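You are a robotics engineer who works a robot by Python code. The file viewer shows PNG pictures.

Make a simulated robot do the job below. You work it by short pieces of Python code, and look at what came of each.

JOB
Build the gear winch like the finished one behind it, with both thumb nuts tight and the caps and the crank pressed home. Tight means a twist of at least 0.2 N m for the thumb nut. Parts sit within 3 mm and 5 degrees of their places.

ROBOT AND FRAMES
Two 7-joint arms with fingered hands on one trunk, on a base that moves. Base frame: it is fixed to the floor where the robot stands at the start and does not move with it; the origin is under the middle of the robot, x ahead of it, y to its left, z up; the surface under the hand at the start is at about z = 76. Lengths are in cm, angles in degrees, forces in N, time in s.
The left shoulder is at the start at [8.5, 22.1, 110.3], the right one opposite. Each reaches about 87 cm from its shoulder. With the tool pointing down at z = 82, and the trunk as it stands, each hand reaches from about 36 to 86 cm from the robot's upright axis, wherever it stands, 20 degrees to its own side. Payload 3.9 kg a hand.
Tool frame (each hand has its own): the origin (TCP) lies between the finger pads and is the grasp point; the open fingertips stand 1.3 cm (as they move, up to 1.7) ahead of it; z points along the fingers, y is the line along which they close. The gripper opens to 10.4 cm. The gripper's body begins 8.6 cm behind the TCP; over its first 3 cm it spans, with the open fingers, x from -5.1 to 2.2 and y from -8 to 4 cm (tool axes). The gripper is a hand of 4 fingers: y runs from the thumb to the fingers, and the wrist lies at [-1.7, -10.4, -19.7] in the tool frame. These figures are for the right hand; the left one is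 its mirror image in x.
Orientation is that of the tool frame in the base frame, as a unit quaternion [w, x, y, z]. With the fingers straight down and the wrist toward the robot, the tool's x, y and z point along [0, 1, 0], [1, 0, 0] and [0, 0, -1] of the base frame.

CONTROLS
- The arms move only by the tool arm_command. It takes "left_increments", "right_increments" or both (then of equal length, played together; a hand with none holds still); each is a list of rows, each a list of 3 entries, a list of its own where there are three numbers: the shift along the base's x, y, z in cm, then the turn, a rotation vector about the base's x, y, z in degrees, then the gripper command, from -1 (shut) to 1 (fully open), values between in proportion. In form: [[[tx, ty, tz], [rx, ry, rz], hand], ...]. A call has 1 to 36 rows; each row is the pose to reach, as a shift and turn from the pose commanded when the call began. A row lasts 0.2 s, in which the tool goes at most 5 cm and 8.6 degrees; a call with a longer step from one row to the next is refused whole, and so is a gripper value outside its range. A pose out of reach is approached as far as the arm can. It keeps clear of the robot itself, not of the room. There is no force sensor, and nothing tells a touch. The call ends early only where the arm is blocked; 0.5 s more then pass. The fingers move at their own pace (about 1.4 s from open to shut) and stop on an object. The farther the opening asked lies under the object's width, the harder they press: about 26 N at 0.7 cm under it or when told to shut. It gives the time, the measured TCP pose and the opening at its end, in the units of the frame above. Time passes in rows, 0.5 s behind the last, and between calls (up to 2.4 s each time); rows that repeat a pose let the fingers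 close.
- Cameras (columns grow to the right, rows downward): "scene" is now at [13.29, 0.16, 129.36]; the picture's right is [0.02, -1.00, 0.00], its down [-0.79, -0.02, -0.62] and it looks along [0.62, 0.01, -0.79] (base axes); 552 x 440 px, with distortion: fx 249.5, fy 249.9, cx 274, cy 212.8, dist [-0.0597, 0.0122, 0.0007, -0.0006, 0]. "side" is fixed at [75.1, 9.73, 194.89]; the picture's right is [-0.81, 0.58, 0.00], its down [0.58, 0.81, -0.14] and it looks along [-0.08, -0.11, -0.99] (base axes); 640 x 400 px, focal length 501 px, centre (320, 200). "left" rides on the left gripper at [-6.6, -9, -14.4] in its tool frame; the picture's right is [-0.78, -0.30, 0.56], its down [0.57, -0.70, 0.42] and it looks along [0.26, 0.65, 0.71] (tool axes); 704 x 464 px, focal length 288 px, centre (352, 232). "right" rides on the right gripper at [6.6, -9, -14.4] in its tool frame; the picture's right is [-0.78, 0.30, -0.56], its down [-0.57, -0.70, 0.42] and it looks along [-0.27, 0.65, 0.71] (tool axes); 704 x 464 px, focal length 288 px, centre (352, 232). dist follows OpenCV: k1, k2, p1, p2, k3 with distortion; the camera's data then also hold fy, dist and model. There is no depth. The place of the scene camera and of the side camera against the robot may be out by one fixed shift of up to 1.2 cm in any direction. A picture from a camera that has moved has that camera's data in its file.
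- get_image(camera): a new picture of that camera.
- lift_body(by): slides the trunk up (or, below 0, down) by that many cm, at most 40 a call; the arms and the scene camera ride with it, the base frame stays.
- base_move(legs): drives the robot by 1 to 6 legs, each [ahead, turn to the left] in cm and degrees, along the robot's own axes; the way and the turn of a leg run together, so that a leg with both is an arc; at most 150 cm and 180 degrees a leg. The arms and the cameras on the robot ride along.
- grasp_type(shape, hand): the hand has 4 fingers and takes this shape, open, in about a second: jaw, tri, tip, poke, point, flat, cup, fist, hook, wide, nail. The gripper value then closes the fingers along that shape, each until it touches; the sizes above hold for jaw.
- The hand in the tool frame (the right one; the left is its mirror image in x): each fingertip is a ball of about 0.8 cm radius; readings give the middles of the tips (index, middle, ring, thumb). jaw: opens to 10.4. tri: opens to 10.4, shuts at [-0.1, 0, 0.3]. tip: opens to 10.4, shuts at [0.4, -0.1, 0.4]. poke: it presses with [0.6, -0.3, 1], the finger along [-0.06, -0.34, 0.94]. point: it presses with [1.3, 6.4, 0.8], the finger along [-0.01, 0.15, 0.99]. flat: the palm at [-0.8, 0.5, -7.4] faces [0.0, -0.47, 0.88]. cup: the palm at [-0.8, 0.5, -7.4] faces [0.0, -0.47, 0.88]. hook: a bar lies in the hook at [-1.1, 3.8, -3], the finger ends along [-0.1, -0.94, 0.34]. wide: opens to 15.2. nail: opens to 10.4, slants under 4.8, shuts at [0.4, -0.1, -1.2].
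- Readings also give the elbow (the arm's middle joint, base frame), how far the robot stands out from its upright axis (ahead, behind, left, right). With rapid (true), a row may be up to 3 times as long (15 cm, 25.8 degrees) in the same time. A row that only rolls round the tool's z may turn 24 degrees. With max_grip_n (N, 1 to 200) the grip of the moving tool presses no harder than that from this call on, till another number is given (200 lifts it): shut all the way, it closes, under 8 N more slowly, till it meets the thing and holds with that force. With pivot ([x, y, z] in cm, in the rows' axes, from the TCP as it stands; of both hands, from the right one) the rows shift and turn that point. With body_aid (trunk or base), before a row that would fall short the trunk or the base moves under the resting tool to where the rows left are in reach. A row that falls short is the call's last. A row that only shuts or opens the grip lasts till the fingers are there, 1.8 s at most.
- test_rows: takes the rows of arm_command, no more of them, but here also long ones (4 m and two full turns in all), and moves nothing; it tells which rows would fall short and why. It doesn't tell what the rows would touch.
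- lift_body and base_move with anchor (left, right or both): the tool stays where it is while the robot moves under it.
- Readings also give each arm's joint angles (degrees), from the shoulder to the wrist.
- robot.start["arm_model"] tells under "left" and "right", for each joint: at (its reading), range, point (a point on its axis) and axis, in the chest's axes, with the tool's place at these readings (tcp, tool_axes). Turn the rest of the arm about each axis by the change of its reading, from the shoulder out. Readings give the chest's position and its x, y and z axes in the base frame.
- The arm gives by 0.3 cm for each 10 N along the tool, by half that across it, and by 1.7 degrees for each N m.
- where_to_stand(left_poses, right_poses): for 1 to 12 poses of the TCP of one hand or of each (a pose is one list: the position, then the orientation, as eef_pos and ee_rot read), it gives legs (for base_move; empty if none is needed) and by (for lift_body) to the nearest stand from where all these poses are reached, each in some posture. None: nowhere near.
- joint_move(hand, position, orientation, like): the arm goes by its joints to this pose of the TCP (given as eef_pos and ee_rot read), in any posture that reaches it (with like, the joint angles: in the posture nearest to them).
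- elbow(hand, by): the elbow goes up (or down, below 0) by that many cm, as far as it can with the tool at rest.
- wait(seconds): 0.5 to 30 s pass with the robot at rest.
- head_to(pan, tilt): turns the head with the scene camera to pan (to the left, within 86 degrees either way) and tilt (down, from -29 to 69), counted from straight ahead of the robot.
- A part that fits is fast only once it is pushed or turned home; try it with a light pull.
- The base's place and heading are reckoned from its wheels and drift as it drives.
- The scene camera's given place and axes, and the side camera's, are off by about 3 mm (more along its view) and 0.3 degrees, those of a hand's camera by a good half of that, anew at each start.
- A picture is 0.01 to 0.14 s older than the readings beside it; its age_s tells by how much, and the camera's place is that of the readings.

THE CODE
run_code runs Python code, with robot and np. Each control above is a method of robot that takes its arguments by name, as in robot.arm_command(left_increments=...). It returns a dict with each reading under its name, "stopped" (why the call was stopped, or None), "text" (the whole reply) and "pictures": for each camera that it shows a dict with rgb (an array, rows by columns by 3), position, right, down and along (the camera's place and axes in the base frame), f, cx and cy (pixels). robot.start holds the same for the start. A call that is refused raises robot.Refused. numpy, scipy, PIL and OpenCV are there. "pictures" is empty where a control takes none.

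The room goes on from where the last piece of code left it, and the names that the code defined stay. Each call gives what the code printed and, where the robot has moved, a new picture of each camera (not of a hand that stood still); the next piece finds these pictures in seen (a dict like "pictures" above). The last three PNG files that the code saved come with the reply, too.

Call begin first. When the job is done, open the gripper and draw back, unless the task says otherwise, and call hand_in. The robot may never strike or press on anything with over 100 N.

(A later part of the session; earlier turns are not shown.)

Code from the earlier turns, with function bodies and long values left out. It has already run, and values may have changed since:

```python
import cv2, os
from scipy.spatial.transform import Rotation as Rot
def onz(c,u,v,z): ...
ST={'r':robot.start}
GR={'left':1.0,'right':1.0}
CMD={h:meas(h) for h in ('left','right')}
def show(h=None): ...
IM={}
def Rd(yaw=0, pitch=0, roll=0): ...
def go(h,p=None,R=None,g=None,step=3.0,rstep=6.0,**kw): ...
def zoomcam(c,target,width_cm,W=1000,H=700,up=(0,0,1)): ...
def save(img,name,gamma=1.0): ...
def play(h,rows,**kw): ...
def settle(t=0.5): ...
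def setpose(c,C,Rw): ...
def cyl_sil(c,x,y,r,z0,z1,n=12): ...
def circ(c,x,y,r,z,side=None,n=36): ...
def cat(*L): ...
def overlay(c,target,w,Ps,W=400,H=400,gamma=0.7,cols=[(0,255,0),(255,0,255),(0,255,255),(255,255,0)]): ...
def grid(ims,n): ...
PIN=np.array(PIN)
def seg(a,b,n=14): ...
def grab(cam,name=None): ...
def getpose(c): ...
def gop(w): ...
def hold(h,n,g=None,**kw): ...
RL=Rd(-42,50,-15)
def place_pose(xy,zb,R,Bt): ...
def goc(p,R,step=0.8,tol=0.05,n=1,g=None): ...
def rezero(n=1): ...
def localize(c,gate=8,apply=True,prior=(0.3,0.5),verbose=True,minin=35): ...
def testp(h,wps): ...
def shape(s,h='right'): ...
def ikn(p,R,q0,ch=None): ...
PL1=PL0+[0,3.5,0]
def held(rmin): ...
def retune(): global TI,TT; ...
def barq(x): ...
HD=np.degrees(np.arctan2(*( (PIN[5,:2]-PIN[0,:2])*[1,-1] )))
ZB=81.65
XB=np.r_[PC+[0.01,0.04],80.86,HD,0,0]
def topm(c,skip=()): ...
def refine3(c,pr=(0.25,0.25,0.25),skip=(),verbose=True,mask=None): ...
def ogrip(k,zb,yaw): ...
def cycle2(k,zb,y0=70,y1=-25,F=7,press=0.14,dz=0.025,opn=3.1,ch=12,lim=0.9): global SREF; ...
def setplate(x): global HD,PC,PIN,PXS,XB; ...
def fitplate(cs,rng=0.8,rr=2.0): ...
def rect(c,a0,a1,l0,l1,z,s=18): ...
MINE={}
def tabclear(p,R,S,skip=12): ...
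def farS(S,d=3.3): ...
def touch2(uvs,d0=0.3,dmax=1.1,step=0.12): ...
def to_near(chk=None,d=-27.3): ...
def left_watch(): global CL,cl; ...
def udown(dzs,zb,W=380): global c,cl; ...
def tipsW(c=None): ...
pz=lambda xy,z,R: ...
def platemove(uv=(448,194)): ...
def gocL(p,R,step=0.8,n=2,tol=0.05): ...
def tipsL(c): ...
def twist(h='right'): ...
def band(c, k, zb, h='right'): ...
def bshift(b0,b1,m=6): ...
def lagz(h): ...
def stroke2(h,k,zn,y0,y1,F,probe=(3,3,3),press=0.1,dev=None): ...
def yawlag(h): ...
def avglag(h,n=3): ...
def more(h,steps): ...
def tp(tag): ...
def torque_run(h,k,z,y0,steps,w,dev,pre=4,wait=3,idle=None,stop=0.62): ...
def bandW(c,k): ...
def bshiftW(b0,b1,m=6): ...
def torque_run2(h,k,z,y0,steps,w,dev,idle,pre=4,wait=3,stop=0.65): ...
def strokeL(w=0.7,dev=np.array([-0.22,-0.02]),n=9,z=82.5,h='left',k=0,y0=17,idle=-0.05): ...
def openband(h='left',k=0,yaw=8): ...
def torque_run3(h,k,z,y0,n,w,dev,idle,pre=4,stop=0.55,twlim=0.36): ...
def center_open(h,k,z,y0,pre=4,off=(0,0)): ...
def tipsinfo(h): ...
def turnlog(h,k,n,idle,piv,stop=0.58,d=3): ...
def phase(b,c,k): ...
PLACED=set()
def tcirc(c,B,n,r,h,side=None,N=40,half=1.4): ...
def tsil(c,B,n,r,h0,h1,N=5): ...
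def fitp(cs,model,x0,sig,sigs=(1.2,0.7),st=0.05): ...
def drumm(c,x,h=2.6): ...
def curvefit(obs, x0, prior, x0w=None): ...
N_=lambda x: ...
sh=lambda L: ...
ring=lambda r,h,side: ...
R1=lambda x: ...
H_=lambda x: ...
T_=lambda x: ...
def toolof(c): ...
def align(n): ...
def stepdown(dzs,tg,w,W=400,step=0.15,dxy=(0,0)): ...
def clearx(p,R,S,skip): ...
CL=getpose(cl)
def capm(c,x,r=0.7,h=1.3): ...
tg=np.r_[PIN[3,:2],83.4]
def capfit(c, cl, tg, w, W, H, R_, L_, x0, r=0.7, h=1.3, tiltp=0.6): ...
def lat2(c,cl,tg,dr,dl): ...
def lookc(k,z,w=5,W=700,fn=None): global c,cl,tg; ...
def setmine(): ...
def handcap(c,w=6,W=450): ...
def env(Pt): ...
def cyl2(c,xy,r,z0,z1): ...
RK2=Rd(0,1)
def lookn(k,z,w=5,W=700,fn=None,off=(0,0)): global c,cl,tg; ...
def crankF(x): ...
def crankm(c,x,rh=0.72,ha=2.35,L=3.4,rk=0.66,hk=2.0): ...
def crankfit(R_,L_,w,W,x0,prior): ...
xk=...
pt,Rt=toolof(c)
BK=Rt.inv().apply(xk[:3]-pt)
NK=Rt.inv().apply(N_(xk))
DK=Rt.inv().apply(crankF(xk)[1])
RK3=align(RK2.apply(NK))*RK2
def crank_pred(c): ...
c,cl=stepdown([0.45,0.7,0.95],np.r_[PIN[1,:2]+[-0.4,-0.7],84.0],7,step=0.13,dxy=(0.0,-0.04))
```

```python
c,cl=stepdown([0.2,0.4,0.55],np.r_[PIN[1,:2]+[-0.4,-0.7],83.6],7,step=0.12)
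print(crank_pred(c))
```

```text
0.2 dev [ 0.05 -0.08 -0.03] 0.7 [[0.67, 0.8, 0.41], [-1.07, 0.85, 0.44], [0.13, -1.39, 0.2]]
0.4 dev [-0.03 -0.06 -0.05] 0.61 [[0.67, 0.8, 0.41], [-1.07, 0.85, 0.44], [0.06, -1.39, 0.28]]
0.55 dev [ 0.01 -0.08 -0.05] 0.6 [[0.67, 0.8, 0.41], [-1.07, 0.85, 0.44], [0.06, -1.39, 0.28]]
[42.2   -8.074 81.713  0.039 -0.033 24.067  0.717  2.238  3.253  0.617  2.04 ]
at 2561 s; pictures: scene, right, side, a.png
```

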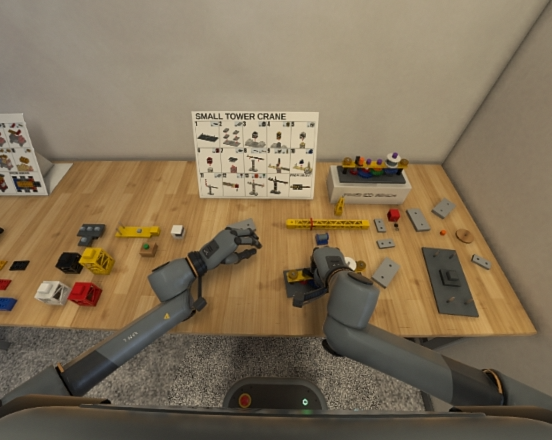

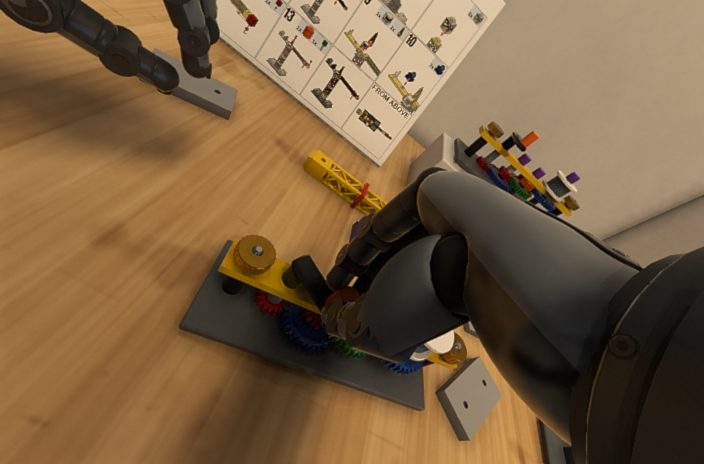

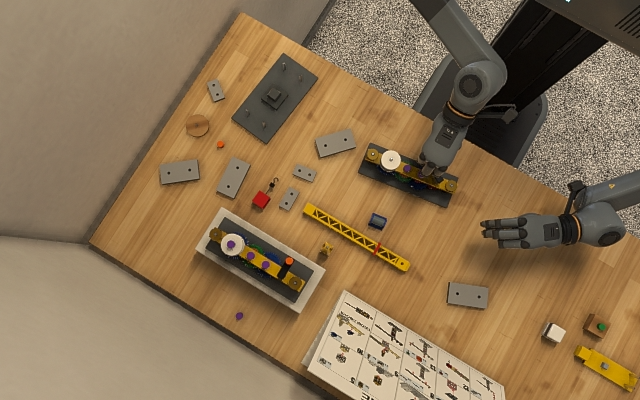

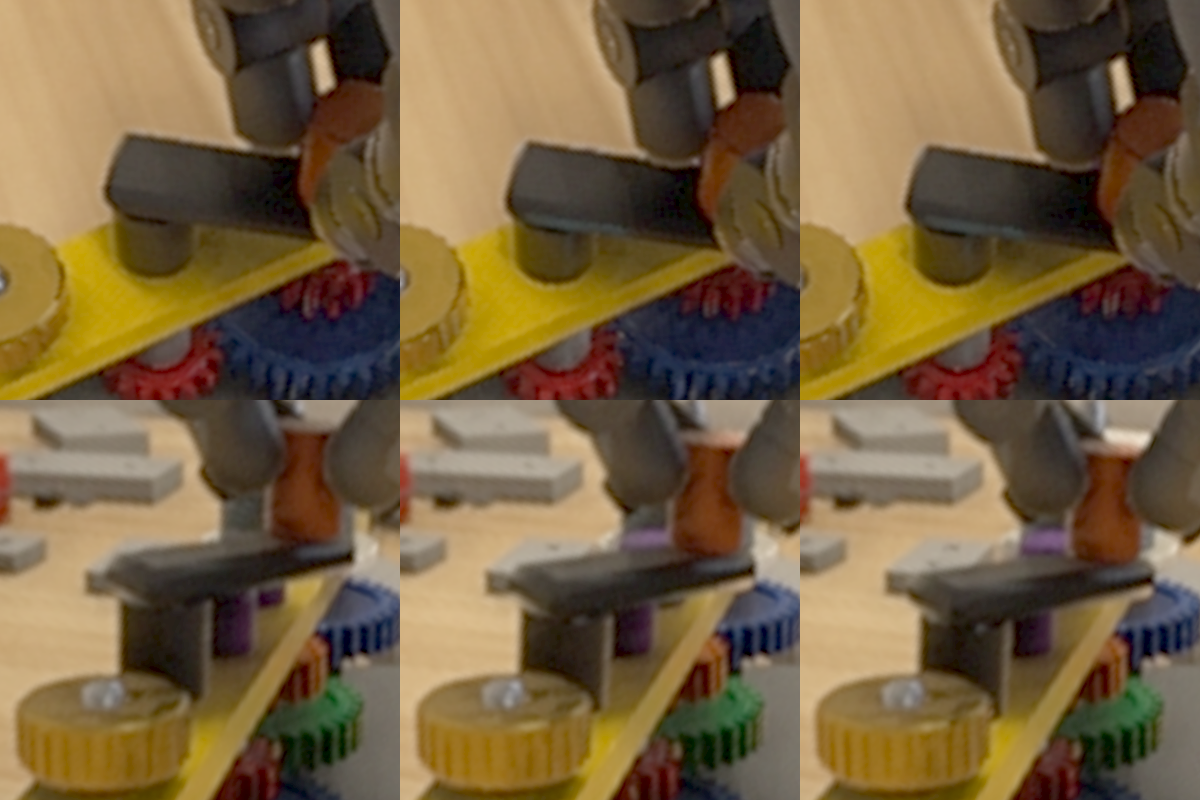

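```python
cs=grab('side');print(cs['position'])
tgm=onz(cs,278,268,92);z=zoomcam(cs,tgm,24,1200,800,up=(1,0,0))
save(z['rgb'],'a.png',0.7)
ims=[]
for n in ('fw1','fw2','f0','f1','f2','f3','f4','f5','f6','modelnut'):
    cc=IM[n];ims.append(cv2.resize(cc['rgb'],(352,232)));print(n,np.round(cc['position'],1))
save(grid(ims,4),'b.png',0.7)
```

```text
[ 72.158 -22.976 194.89 ]
fw1 [ 48.5 -32.3  99.9]
fw2 [ 49.7 -33.8  90.3]
f0 [ 53.7 -40.2 115.7]
f1 [ 66.  -40.2 115.7]
f2 [ 78.9 -46.4 114.4]
f3 [ 79.3 -39.4 115.4]
f4 [ 79.3 -31.4 115.9]
f5 [ 79.3 -20.4 115.9]
f6 [ 77.2 -23.7 115.9]
modelnut [ 75.6 -46.3 104.9]
at 2561 s; pictures: a.png, b.png
```

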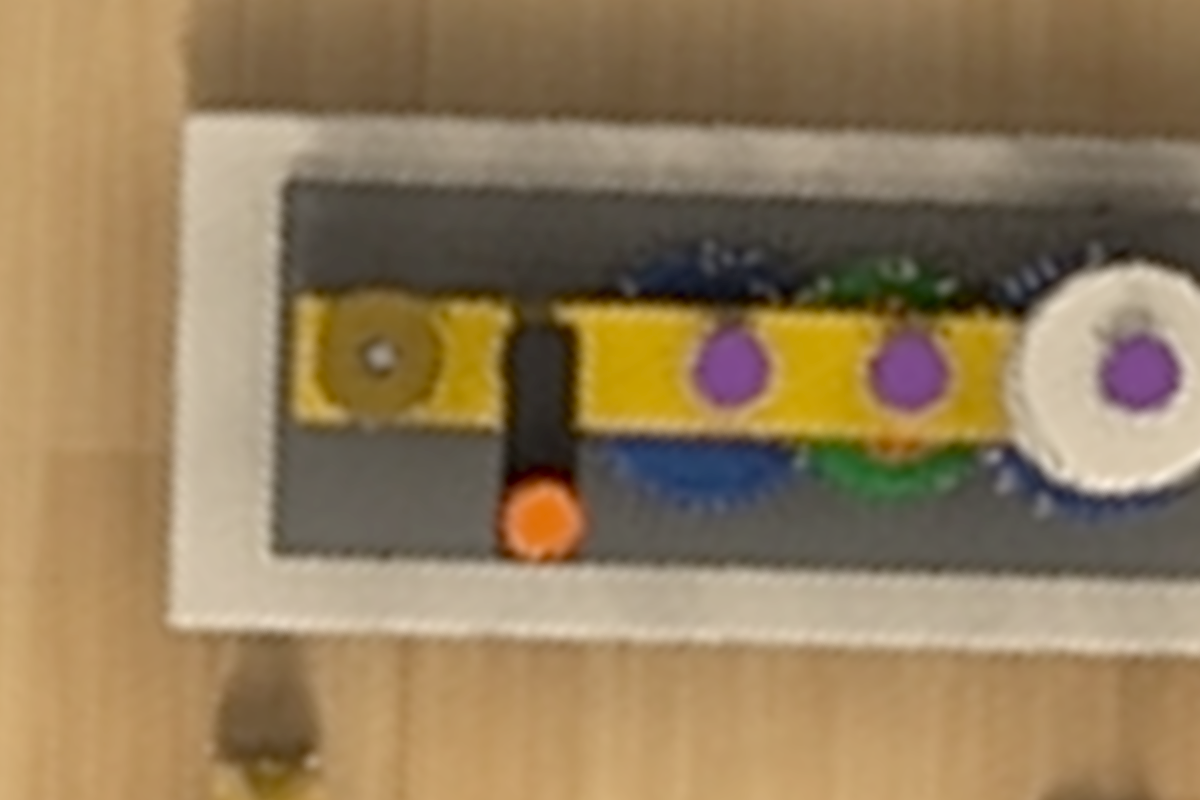

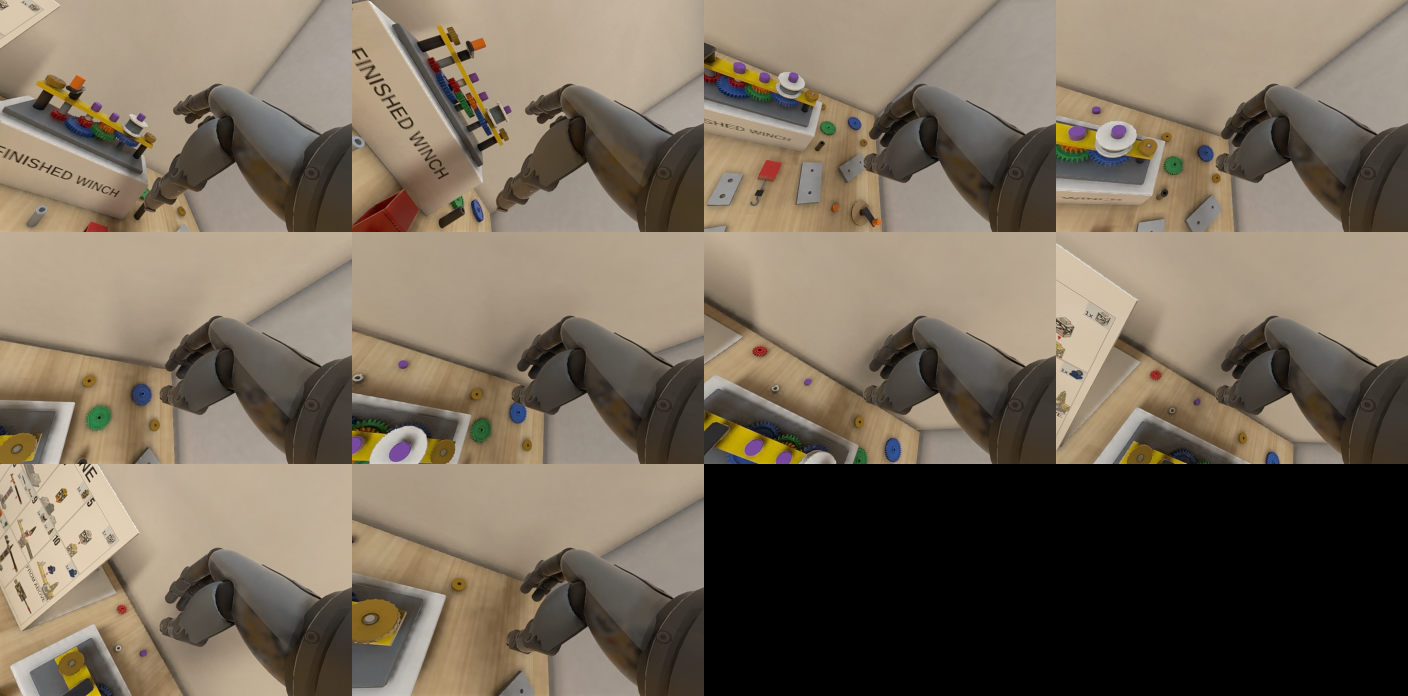

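```python
xp=crank_pred(c);h0=xp[5]*10;h1=180+HD;print(h0,h1)
hold('right',2,-1,max_grip_n=1.5)
p0,R0k=CMD['right'];p0=p0.copy();G=np.array([-0.15,-0.1,0.35]);g0=p0+R0k.apply(G);piv=np.r_[PIN[1,:2]+(p0-toolof(c)[0])[:2],g0[2]];print(np.linalg.norm(g0-piv),np.degrees(np.arctan2(*(g0-piv)[[1,0]])))
def arc(f0,f1,n,dh,dy):
    rows=[]
    for f in np.linspace(f0,f1,n+1)[1:]:
        Ri=Rot.from_euler('z',dy*f,degrees=True)*R0k;gi=piv+Rot.from_euler('z',dh*f,degrees=True).apply(g0-piv)+[0,0,0.06];rows.append((gi-Ri.apply(G),Ri,GR['right']))
    play('right',rows)
ims=[];sref=grab('side')
for f0,f1 in((0,0.3),(0.3,0.65),(0.65,1.0)):
    arc(f0,f1,8,h1-h0,-12);c=grab('right');localize(c,verbose=False);cl=grab('left');setpose(cl,*CL);print(ST['r']['right_opening'],np.array(ST['r']['right_fingertips'])[[0,1,3]].tolist(),toolof(c)[0]-CMD['right'][0])
    ims+=[overlay(cc,np.r_[PIN[1,:2]+[-1.3,-0.7],84.0],9,[topm(cc)[0]],450,450,0.5) for cc in(c,cl)]
save(grid(ims[::2]+ims[1::2],3),'a.png')
```

```text
240.673015538521 188.27475475903648
3.1693361176193267 -122.30488536829758
0.51 [[0.75, 0.82, 0.46], [-1.07, 0.85, 0.44], [0.17, -1.38, 0.29]] [-0.019 -0.1   -0.009]
0.56 [[0.75, 0.82, 0.46], [-1.13, 0.88, 0.56], [0.02, -1.49, 0.28]] [-0.006 -0.057 -0.032]
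0.59 [[0.79, 0.89, 0.4], [-1.09, 0.82, 0.45], [0.02, -1.49, 0.28]] [-0.005 -0.13  -0.038]
at 2567 s; pictures: scene, right, side, a.png
```

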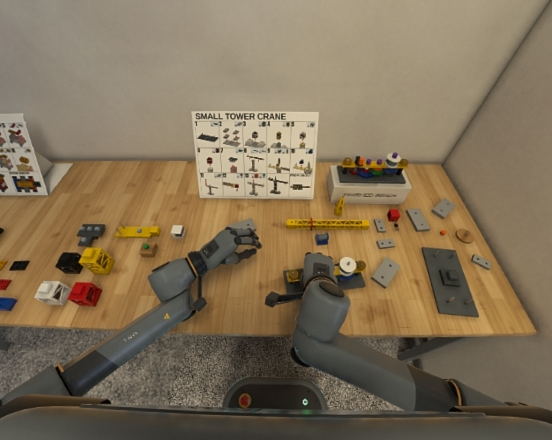

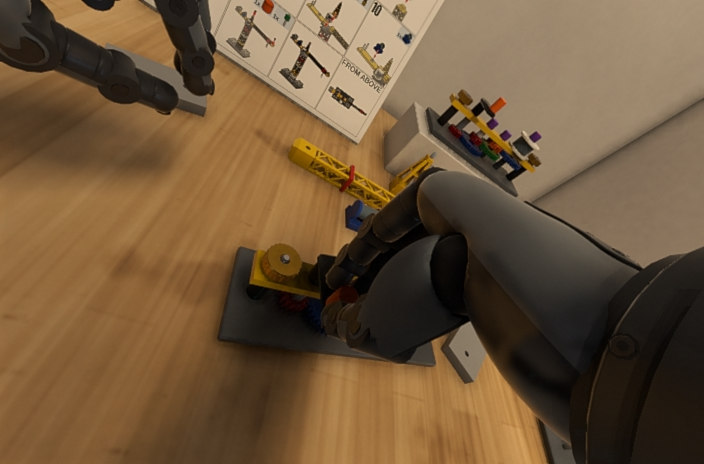

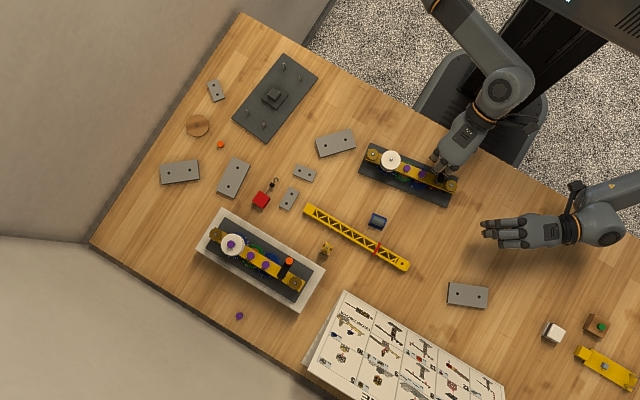

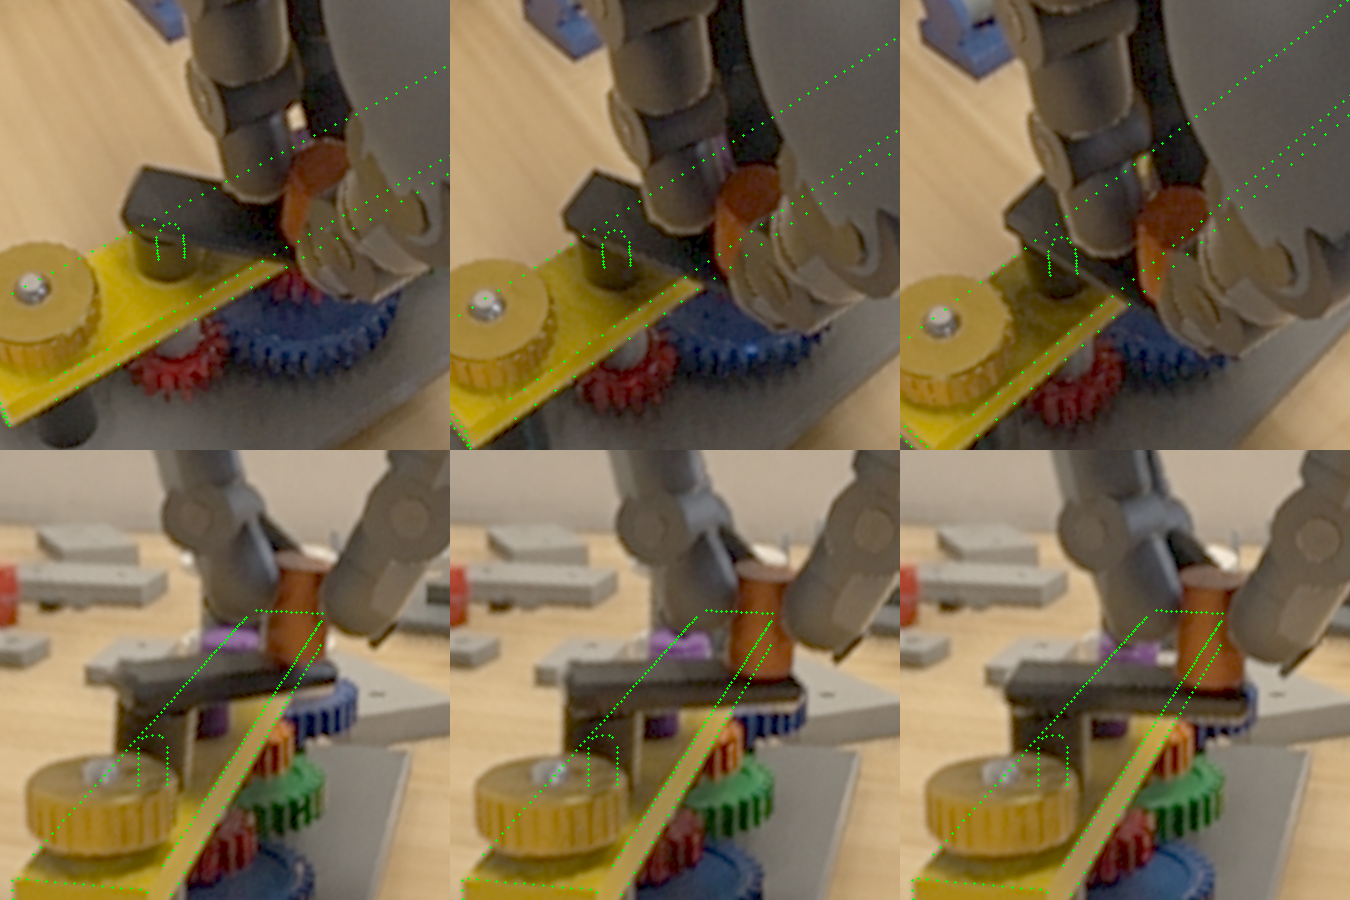

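```python
hold('right',1,gop(2.6));hold('right',2);p=CMD['right'][0]
go('right',p+[0,0,2.6],step=0.6);go('right',np.r_[43,-14,90.5],Rd(15,1),step=1.5,rstep=5)
PLACED.add('crank');FREE=set()
def crankM(hd=None):
    hd=np.radians(180+HD if hd is None else hd);u=np.array([np.cos(hd),np.sin(hd)])
    MINE['khub']=(PIN[1,:2].copy(),0.95,81.6,84.1);MINE['karm']=(PIN[1,:2]+1.7*u,1.0,83.5,84.1);MINE['khandle']=(PIN[1,:2]+3.3*u,0.9,83.5,86.2)
_setmine2=setmine
def setmine():
    _setmine2()
    if 'crank' in PLACED: crankM()
setmine();retune();rezero()
xk0=np.r_[PIN[1,:2],ZB+0.1,0,0,(180+HD)/10,xk[6:]]
lookn(1,84.0,9,750,off=np.array([-1.3,-0.2]),fn=lambda cc:[crankm(cc,xk0)[0],topm(cc)[0]])
cs=grab('side');z=zoomcam(cs,onz(cs,415,175,83),26,1200,600,up=(1,0,0));save(z['rgb'],'b.png',0.7)
```

```text
loc right inl 254 / 303 tcp dev [ 0.03  -0.073 -0.019] rot [ 0.038 -0.03   0.298]
heading 25.160268220520802
loc right inl 235 / 281 tcp dev [-0.258  0.278 -0.031] rot [-0.013  0.083 -0.018]
dev [-0. -0. -0.] tcp [ 43.02 -14.07  90.48] 2.57 [[0.89, 2.13, 0.38], [-1.1, 2.16, 0.41], [-0.01, -2.26, 0.24]]
at 2572 s; pictures: scene, right, side, a.png, b.png
```

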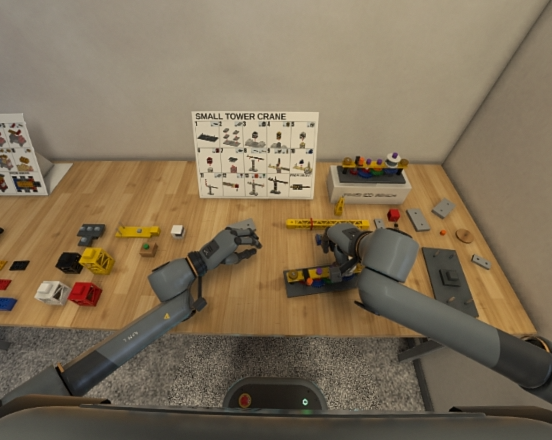

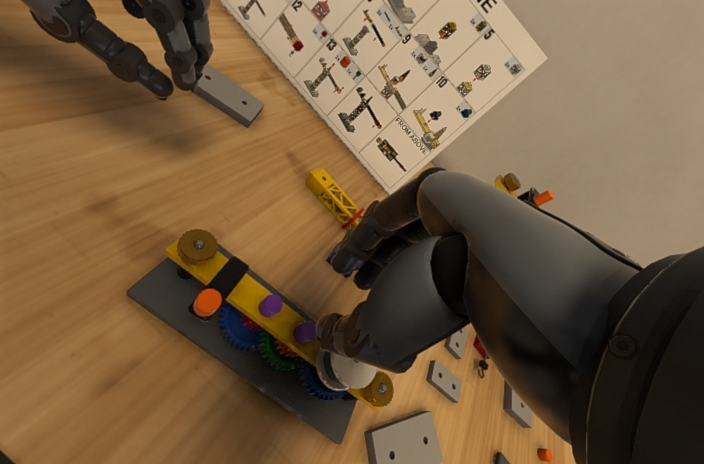

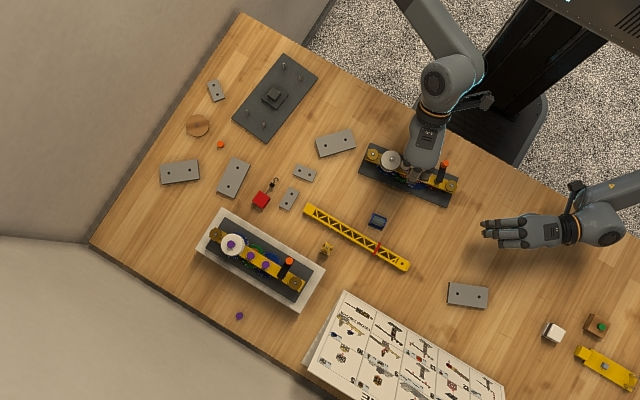

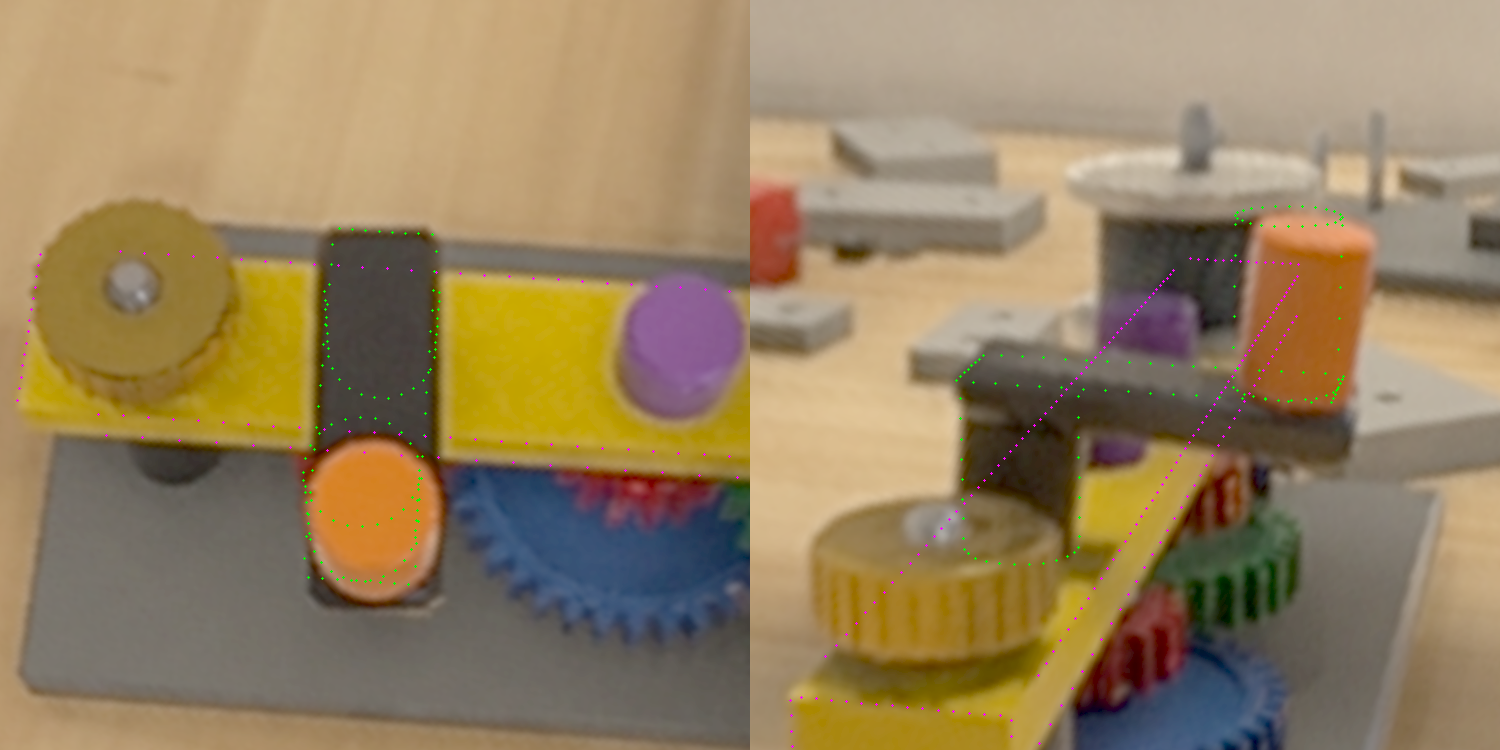

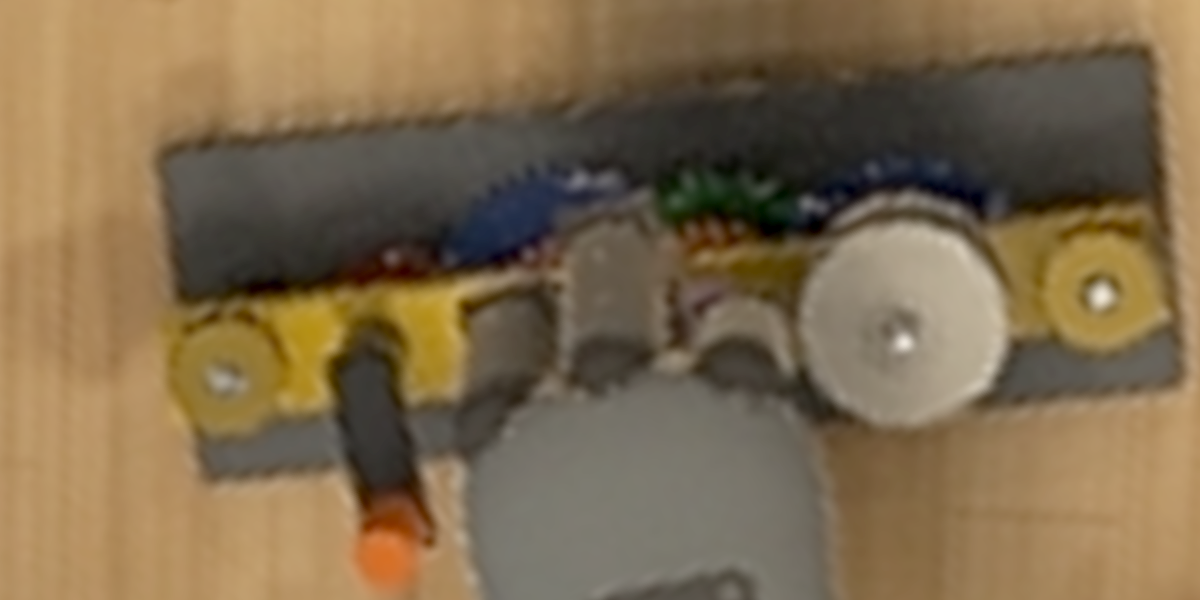

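```python
go('right',np.r_[46,-15,93.],Rd(25,1),step=1.5)
r=shape('poke');print(r['text'][:600]);print(r['right_fingertips'],r['right_opening'])
PK=np.array([0.65,-0.03,0.25])
for yaw,pit in ((25,20),(40,20),(25,12),(40,12),(55,20)):
    R=Rd(yaw,pit)
    for k,zz in((1,84.1),(3,83.1),(4,85.9)):
        p=np.r_[PIN[k,:2],zz+0.8]-R.apply(PK);q,e=ikn(p,R,ST['r']['right_joint angles']);print(yaw,pit,k,round(e,2),q.round(),testp('right',[(p+[0,0,3],R),(p,R)])[:60])
```

```text
clock: 2575.0
left_eef_pos: [40.56, 24.92, 87.55]
left_ee_rot: [0.406, 0.757, 0.489, 0.153]
left_opening: 0.63
left_shape: tri
left_fingertips: [[-0.69, 1.13, 0.37], [1.03, 1.07, 0.33], [2.98, -0.63, -5.45], [0.0, -1.2, 0.32]]
left_joint angles: [-4.7, 42.1, -41.0, 100.1, -10.5, 24.0, 46.0]
left_elbow: [-10.04, 39.31, 102.83]
right_eef_pos: [48.36, 5.8, 93.03]
right_ee_rot: [0.004, 0.344, 0.939, 0.008]
right_opening: 0.0
right_shape: poke
right_fingertips: [[0.59, -0.57, 0.1], [-1.07, -0.27, -4.43], [-3.04, -0.78, -5.03], [1.82, 0.24, -3.3]]
right_joint angles: [11.5, 61.4, -41.3, 135.2, 26.6,
[[0.59, -0.57, 0.1], [-1.07, -0.27, -4.43], [-3.04, -0.78, -5.03], [1.82, 0.24, -3.3]] 0.0
25 20 1 0.0 [-13.  40. -45. 124. -20. -36.  45.] every row is in reach
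25 20 3 0.0 [-19.  45. -34. 123.  -6. -27.  34.] every row is in reach
25 20 4 0.0 [-21.  53. -28. 128.   4. -26.  33.] every row is in reach
40 20 1 0.0 [ -7.  50. -46. 125.   2. -27.  29.] every row is in reach
40 20 3 0.0 [-10.  60. -40. 123.  14. -17.  24.] every row is in reach
40 20 4 0.0 [-10.  71. -36. 126.  21. -12.  26.] every row is in reach
25 12 1 0.0 [ -3.  46. -51. 126. -10. -47.  47.] every row is in reach
25 12 3 0.0 [-10.  53. -40. 126.   0. -37.  41.] every row is in reach
25 12 4 0.0 [-13.  61. -33. 130.  10. -35.  38.] every row is in reach
40 12 1 0.0 [  2.  53. -51. 127.   9. -38.  31.] every row is in reach
40 12 3 0.0 [ -2.  64. -45. 125.  19. -27.  27.] every row is in reach
40 12 4 0.0 [ -2.  75. -41. 128.  28. -22.  27.] every row is in reach
55 20 1 0.0 [  9.  63. -57. 124.  24. -16.  17.] every row is in reach
55 20 3 0.0 [ 15.  76. -65. 119.  25.  -1.  23.] every row is in reach
55 20 4 0.01 [-12.  58. -17. 124.  81. -36. -40.] every row is in reach
at 2575 s; pictures: scene, right, side
```

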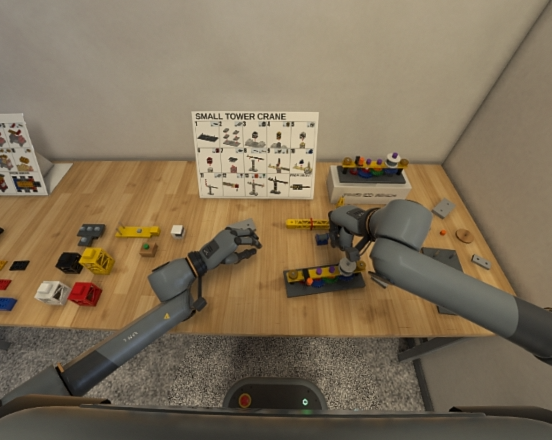

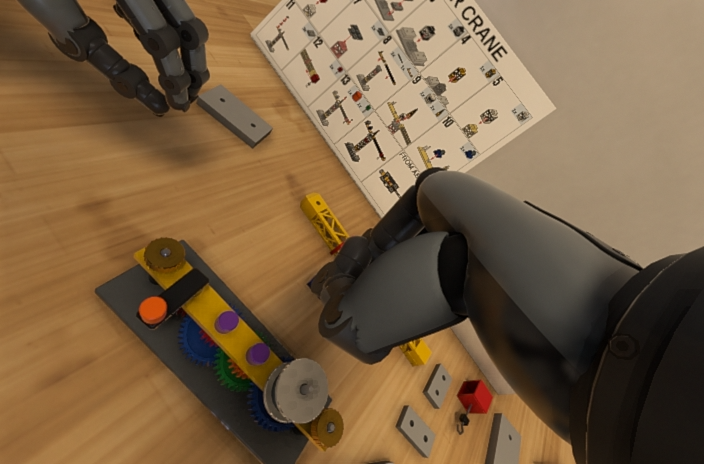

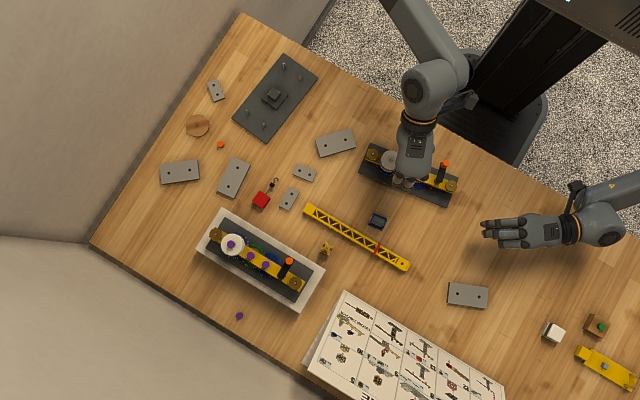

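```python
PK=np.array([0.59,-0.57,0.1]);RPk=Rd(33,12)
pk=lambda xy,z,R=None:np.r_[xy[:2],z+0.8]-(R or RPk).apply(PK)
RL2=Rot.from_euler('z',-27,degrees=True)*RL
camL=CL[0];off=Rot.from_euler('z',-27,degrees=True).apply(CMD['left'][0]-camL);PL2=np.array([52.5,19.5,90.0])+off;print(PL2,testp('left',[(PL2,RL2)]))
```

```text
[61.513  3.698 86.719] every row is in reach
at 2575 s; pictures: scene, side
```

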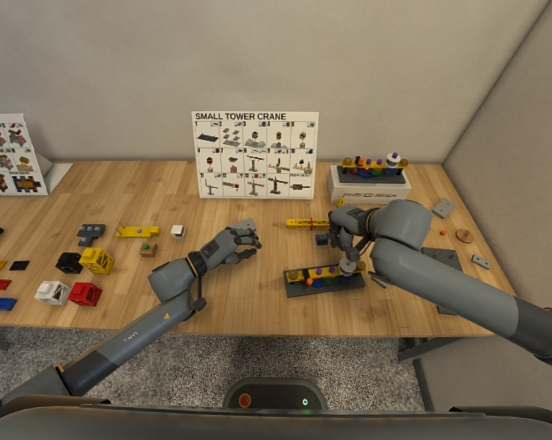

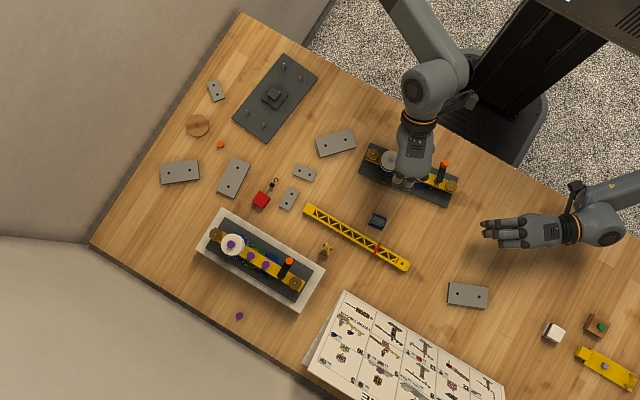

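```python
PL2=np.array([52.5,12.5,89.8])+off
go('left',PL1+[4,3,1],Rot.from_euler('z',-10,degrees=True)*RL,step=2);go('left',PL2,RL2,step=2);settle()
cl=grab('left');o=localize(cl,gate=16,prior=(0.6,0.8));o=localize(cl,gate=5,prior=(0.1,0.2))
_topm=topm
def topm(c,skip=()):
    Pt,Tn=_topm(c,skip);Q=barq(XB);f=lambda v:XB[:3]+Q.apply(v);cam=Q.inv().apply(np.array(c['position'])-XB[:3]);L=[(Pt,Tn)]
    if cam[0]>1.2: L.append(seg(f([1.2,11.07,0]),f([1.2,-10.82,0]),40))
    for k in(0,5): L.append(cat(circ(c,*PIN[k,:2],1.3,83.02,'far',32),cyl_sil(c,*PIN[k,:2],1.3,82.2,82.95,4)))
    return cat(*L)
refine3(cl);CL2=getpose(cl);CLkeep=CL;CL=CL2
go('right',pk(PIN[2],87),RPk,step=1.5);retune();rezero();c=goc(pk(PIN[2],84.2),RPk,step=0.8);show();print(ST['r']['right_fingertips'])
lookn(2,83.5,11,750,fn=lambda cc:[np.vstack([capm(cc,np.r_[PIN[k,:2],ZB+0.1,0,0],0.74)[0] for k in(2,3)]),topm(cc)[0]])
```

```text
loc left inl 17 / 35 tcp dev [-0.2   -0.002 -0.086] rot [0.749 0.171 0.06 ]
loc left inl 17 / 24 tcp dev [-0.192 -0.006 -0.093] rot [ 0.    -0.01   0.009]
refine3 left [-0.184  0.095 -0.042] score 83 -> 101
loc right inl 52 / 68 tcp dev [ 0.021 -0.019 -0.044] rot [-0.213  0.118 -0.119]
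heading 25.002230384409227
loc right inl 61 / 71 tcp dev [-0.198  0.18  -0.077] rot [ 0.022  0.075 -0.001]
loc right inl 52 / 62 tcp dev [-0.142  0.088 -0.064] rot [ 0.147  0.261 -0.127]
loc right inl 59 / 74 tcp dev [-0.084  0.1   -0.052] rot [ 0.24   0.23  -0.125]
left pos [61.695 -3.327 86.36 ] dev [ 0.182 -0.026 -0.159] drot [0.231 0.093 0.024] open 0.63 elbow [17.77, 34.8, 107.06] j [46.7, 16.3, -69.5, 25.5, -3.3, 66.6, 59.6]
right pos [ 44.003 -12.257  85.2  ] dev [ 0.311 -0.04  -0.074] drot [ 0.273  0.05  -0.072] open 0.0 elbow [26.1, -37.46, 106.83] j [-2.1, 54.7, -46.2, 126.6, 6.1, -37.7, 36.9]
[[0.61, -1.13, -0.07], [-1.1, -0.32, -4.6], [-3.0, -0.73, -5.45], [1.72, -0.19, -3.36]]
dev [-0.08  0.1  -0.04] tcp [ 43.61 -12.12  85.23] 0.0 [[0.61, -1.13, -0.07], [-1.1, -0.32, -4.6], [1.72, -0.19, -3.36]]
at 2583 s; pictures: scene, right, left, side, a.png
```

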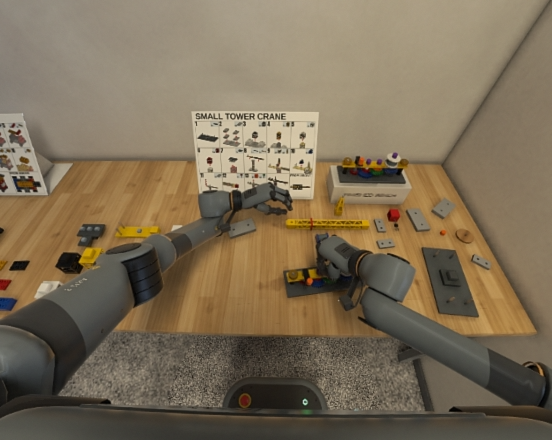

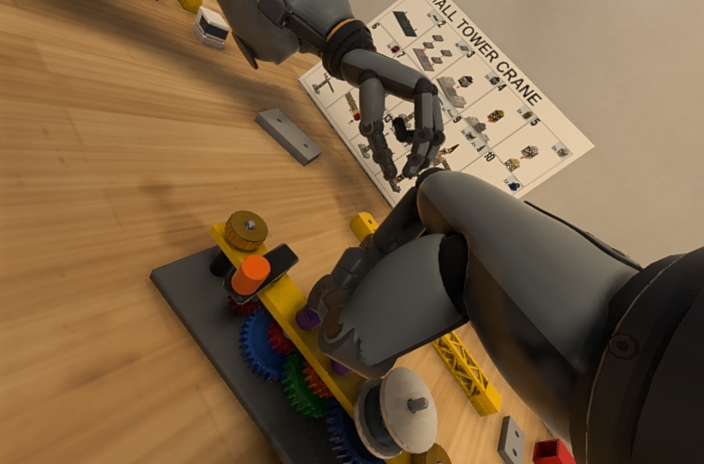

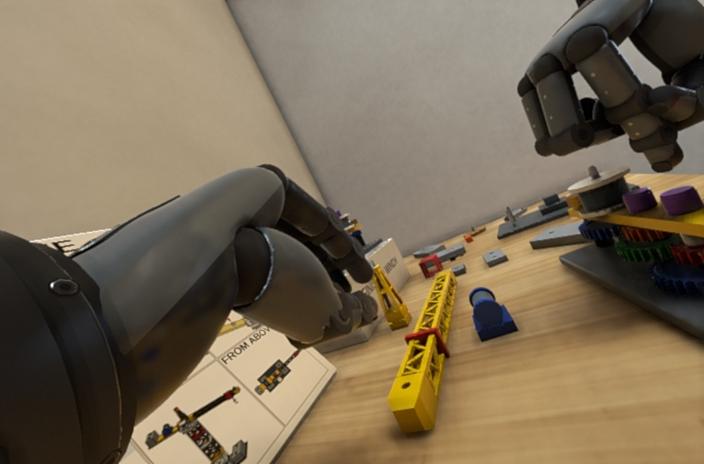

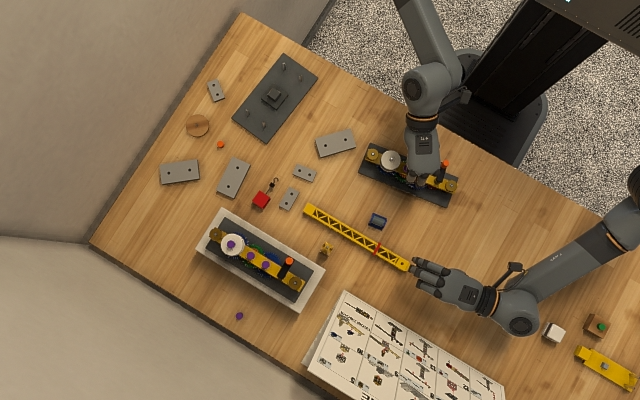

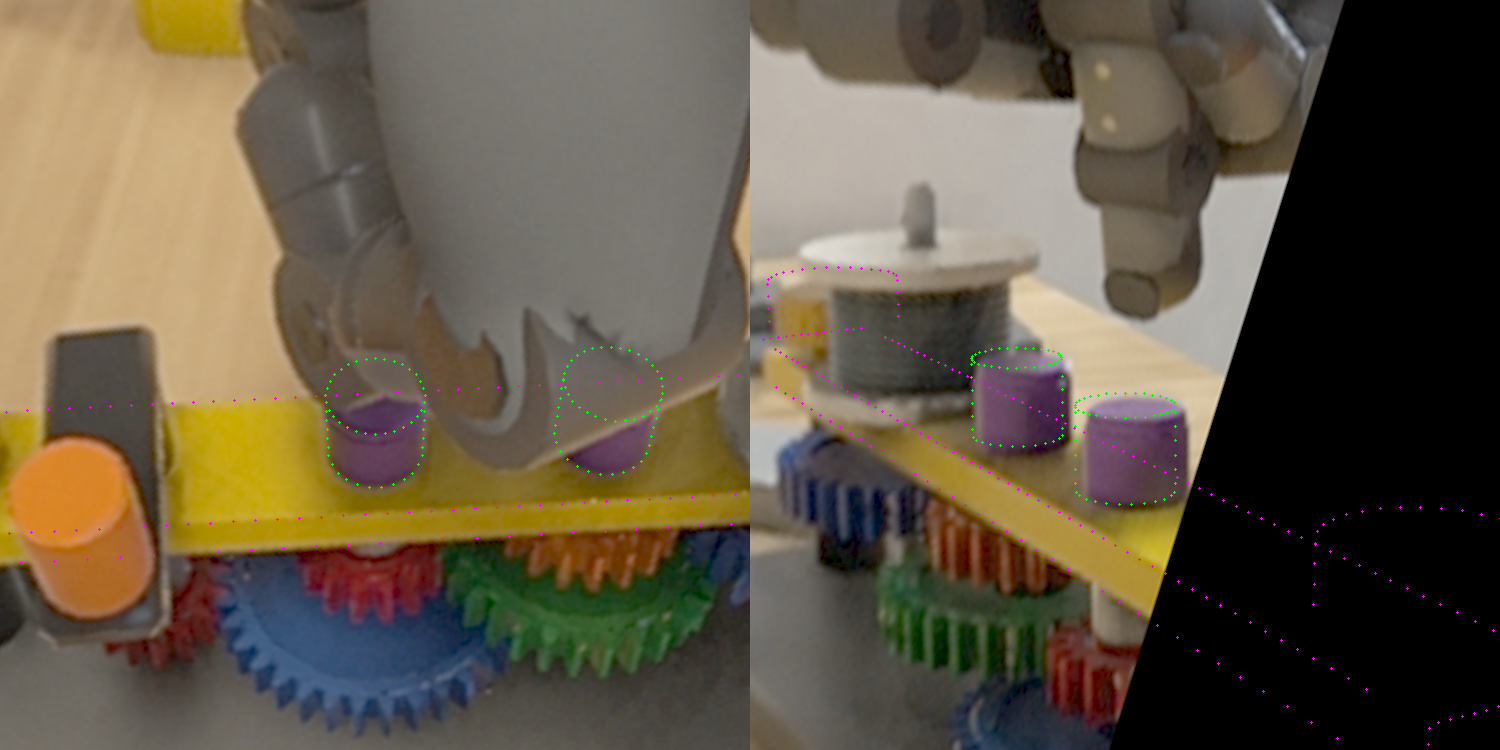

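```python
Q=Rot.from_euler('z',-17,degrees=True);RL3=Q*RL2;off3=Q.apply(off);PL3=np.array([52.0,14.5,90.2])+off3;print(PL3,testp('left',[(PL3,RL3)]))
go('left',PL3,RL3,step=1.5,rstep=4);settle()
cl=grab('left');o=localize(cl,gate=16,prior=(0.6,0.8));o=localize(cl,gate=5,prior=(0.1,0.2));refine3(cl);CL=getpose(cl)
hold('right',3,1.0,max_grip_n=200);print(ST['r']['right_fingertips']);hold('right',5);print(ST['r']['right_fingertips']);show()
lookn(2,83.5,14,750,fn=lambda cc:[np.vstack([capm(cc,np.r_[PIN[k,:2],ZB+0.1,0,0],0.74)[0] for k in(2,3)]),topm(cc)[0]])
```

```text
[55.999 -3.247 86.919] every row is in reach
loc left inl 20 / 31 tcp dev [-0.141 -0.174 -0.267] rot [ 0.553 -0.414  0.082]
loc left inl 20 / 28 tcp dev [-0.147 -0.176 -0.271] rot [ 0.012 -0.017  0.011]
refine3 left [-0.192  0.111  0.121] score 148 -> 214
[[0.61, -0.97, -0.1], [-1.1, -0.32, -4.6], [-3.0, -0.73, -5.45], [1.75, -0.2, -3.57]]
[[0.61, -0.97, -0.1], [-1.1, -0.32, -4.6], [-3.0, -0.73, -5.45], [1.75, -0.2, -3.57]]
left pos [56.214 -3.464 86.6  ] dev [ 0.215 -0.217 -0.319] drot [ 0.278 -0.127  0.045] open 0.63 elbow [19.47, 32.11, 107.77] j [51.1, 10.6, -80.5, 12.1, -2.5, 86.4, 59.9]
right pos [ 44.026 -12.278  85.18 ] dev [ 0.334 -0.062 -0.094] drot [ 0.273  0.05  -0.072] open 0.0 elbow [25.84, -37.25, 107.29] j [-2.0, 54.7, -46.2, 126.5, 6.1, -37.6, 36.9]
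dev [-0.08  0.1  -0.06] tcp [ 43.61 -12.12  85.22] 0.0 [[0.61, -0.97, -0.1], [-1.1, -0.32, -4.6], [1.75, -0.2, -3.57]]
at 2587 s; pictures: scene, left, side, a.png
```

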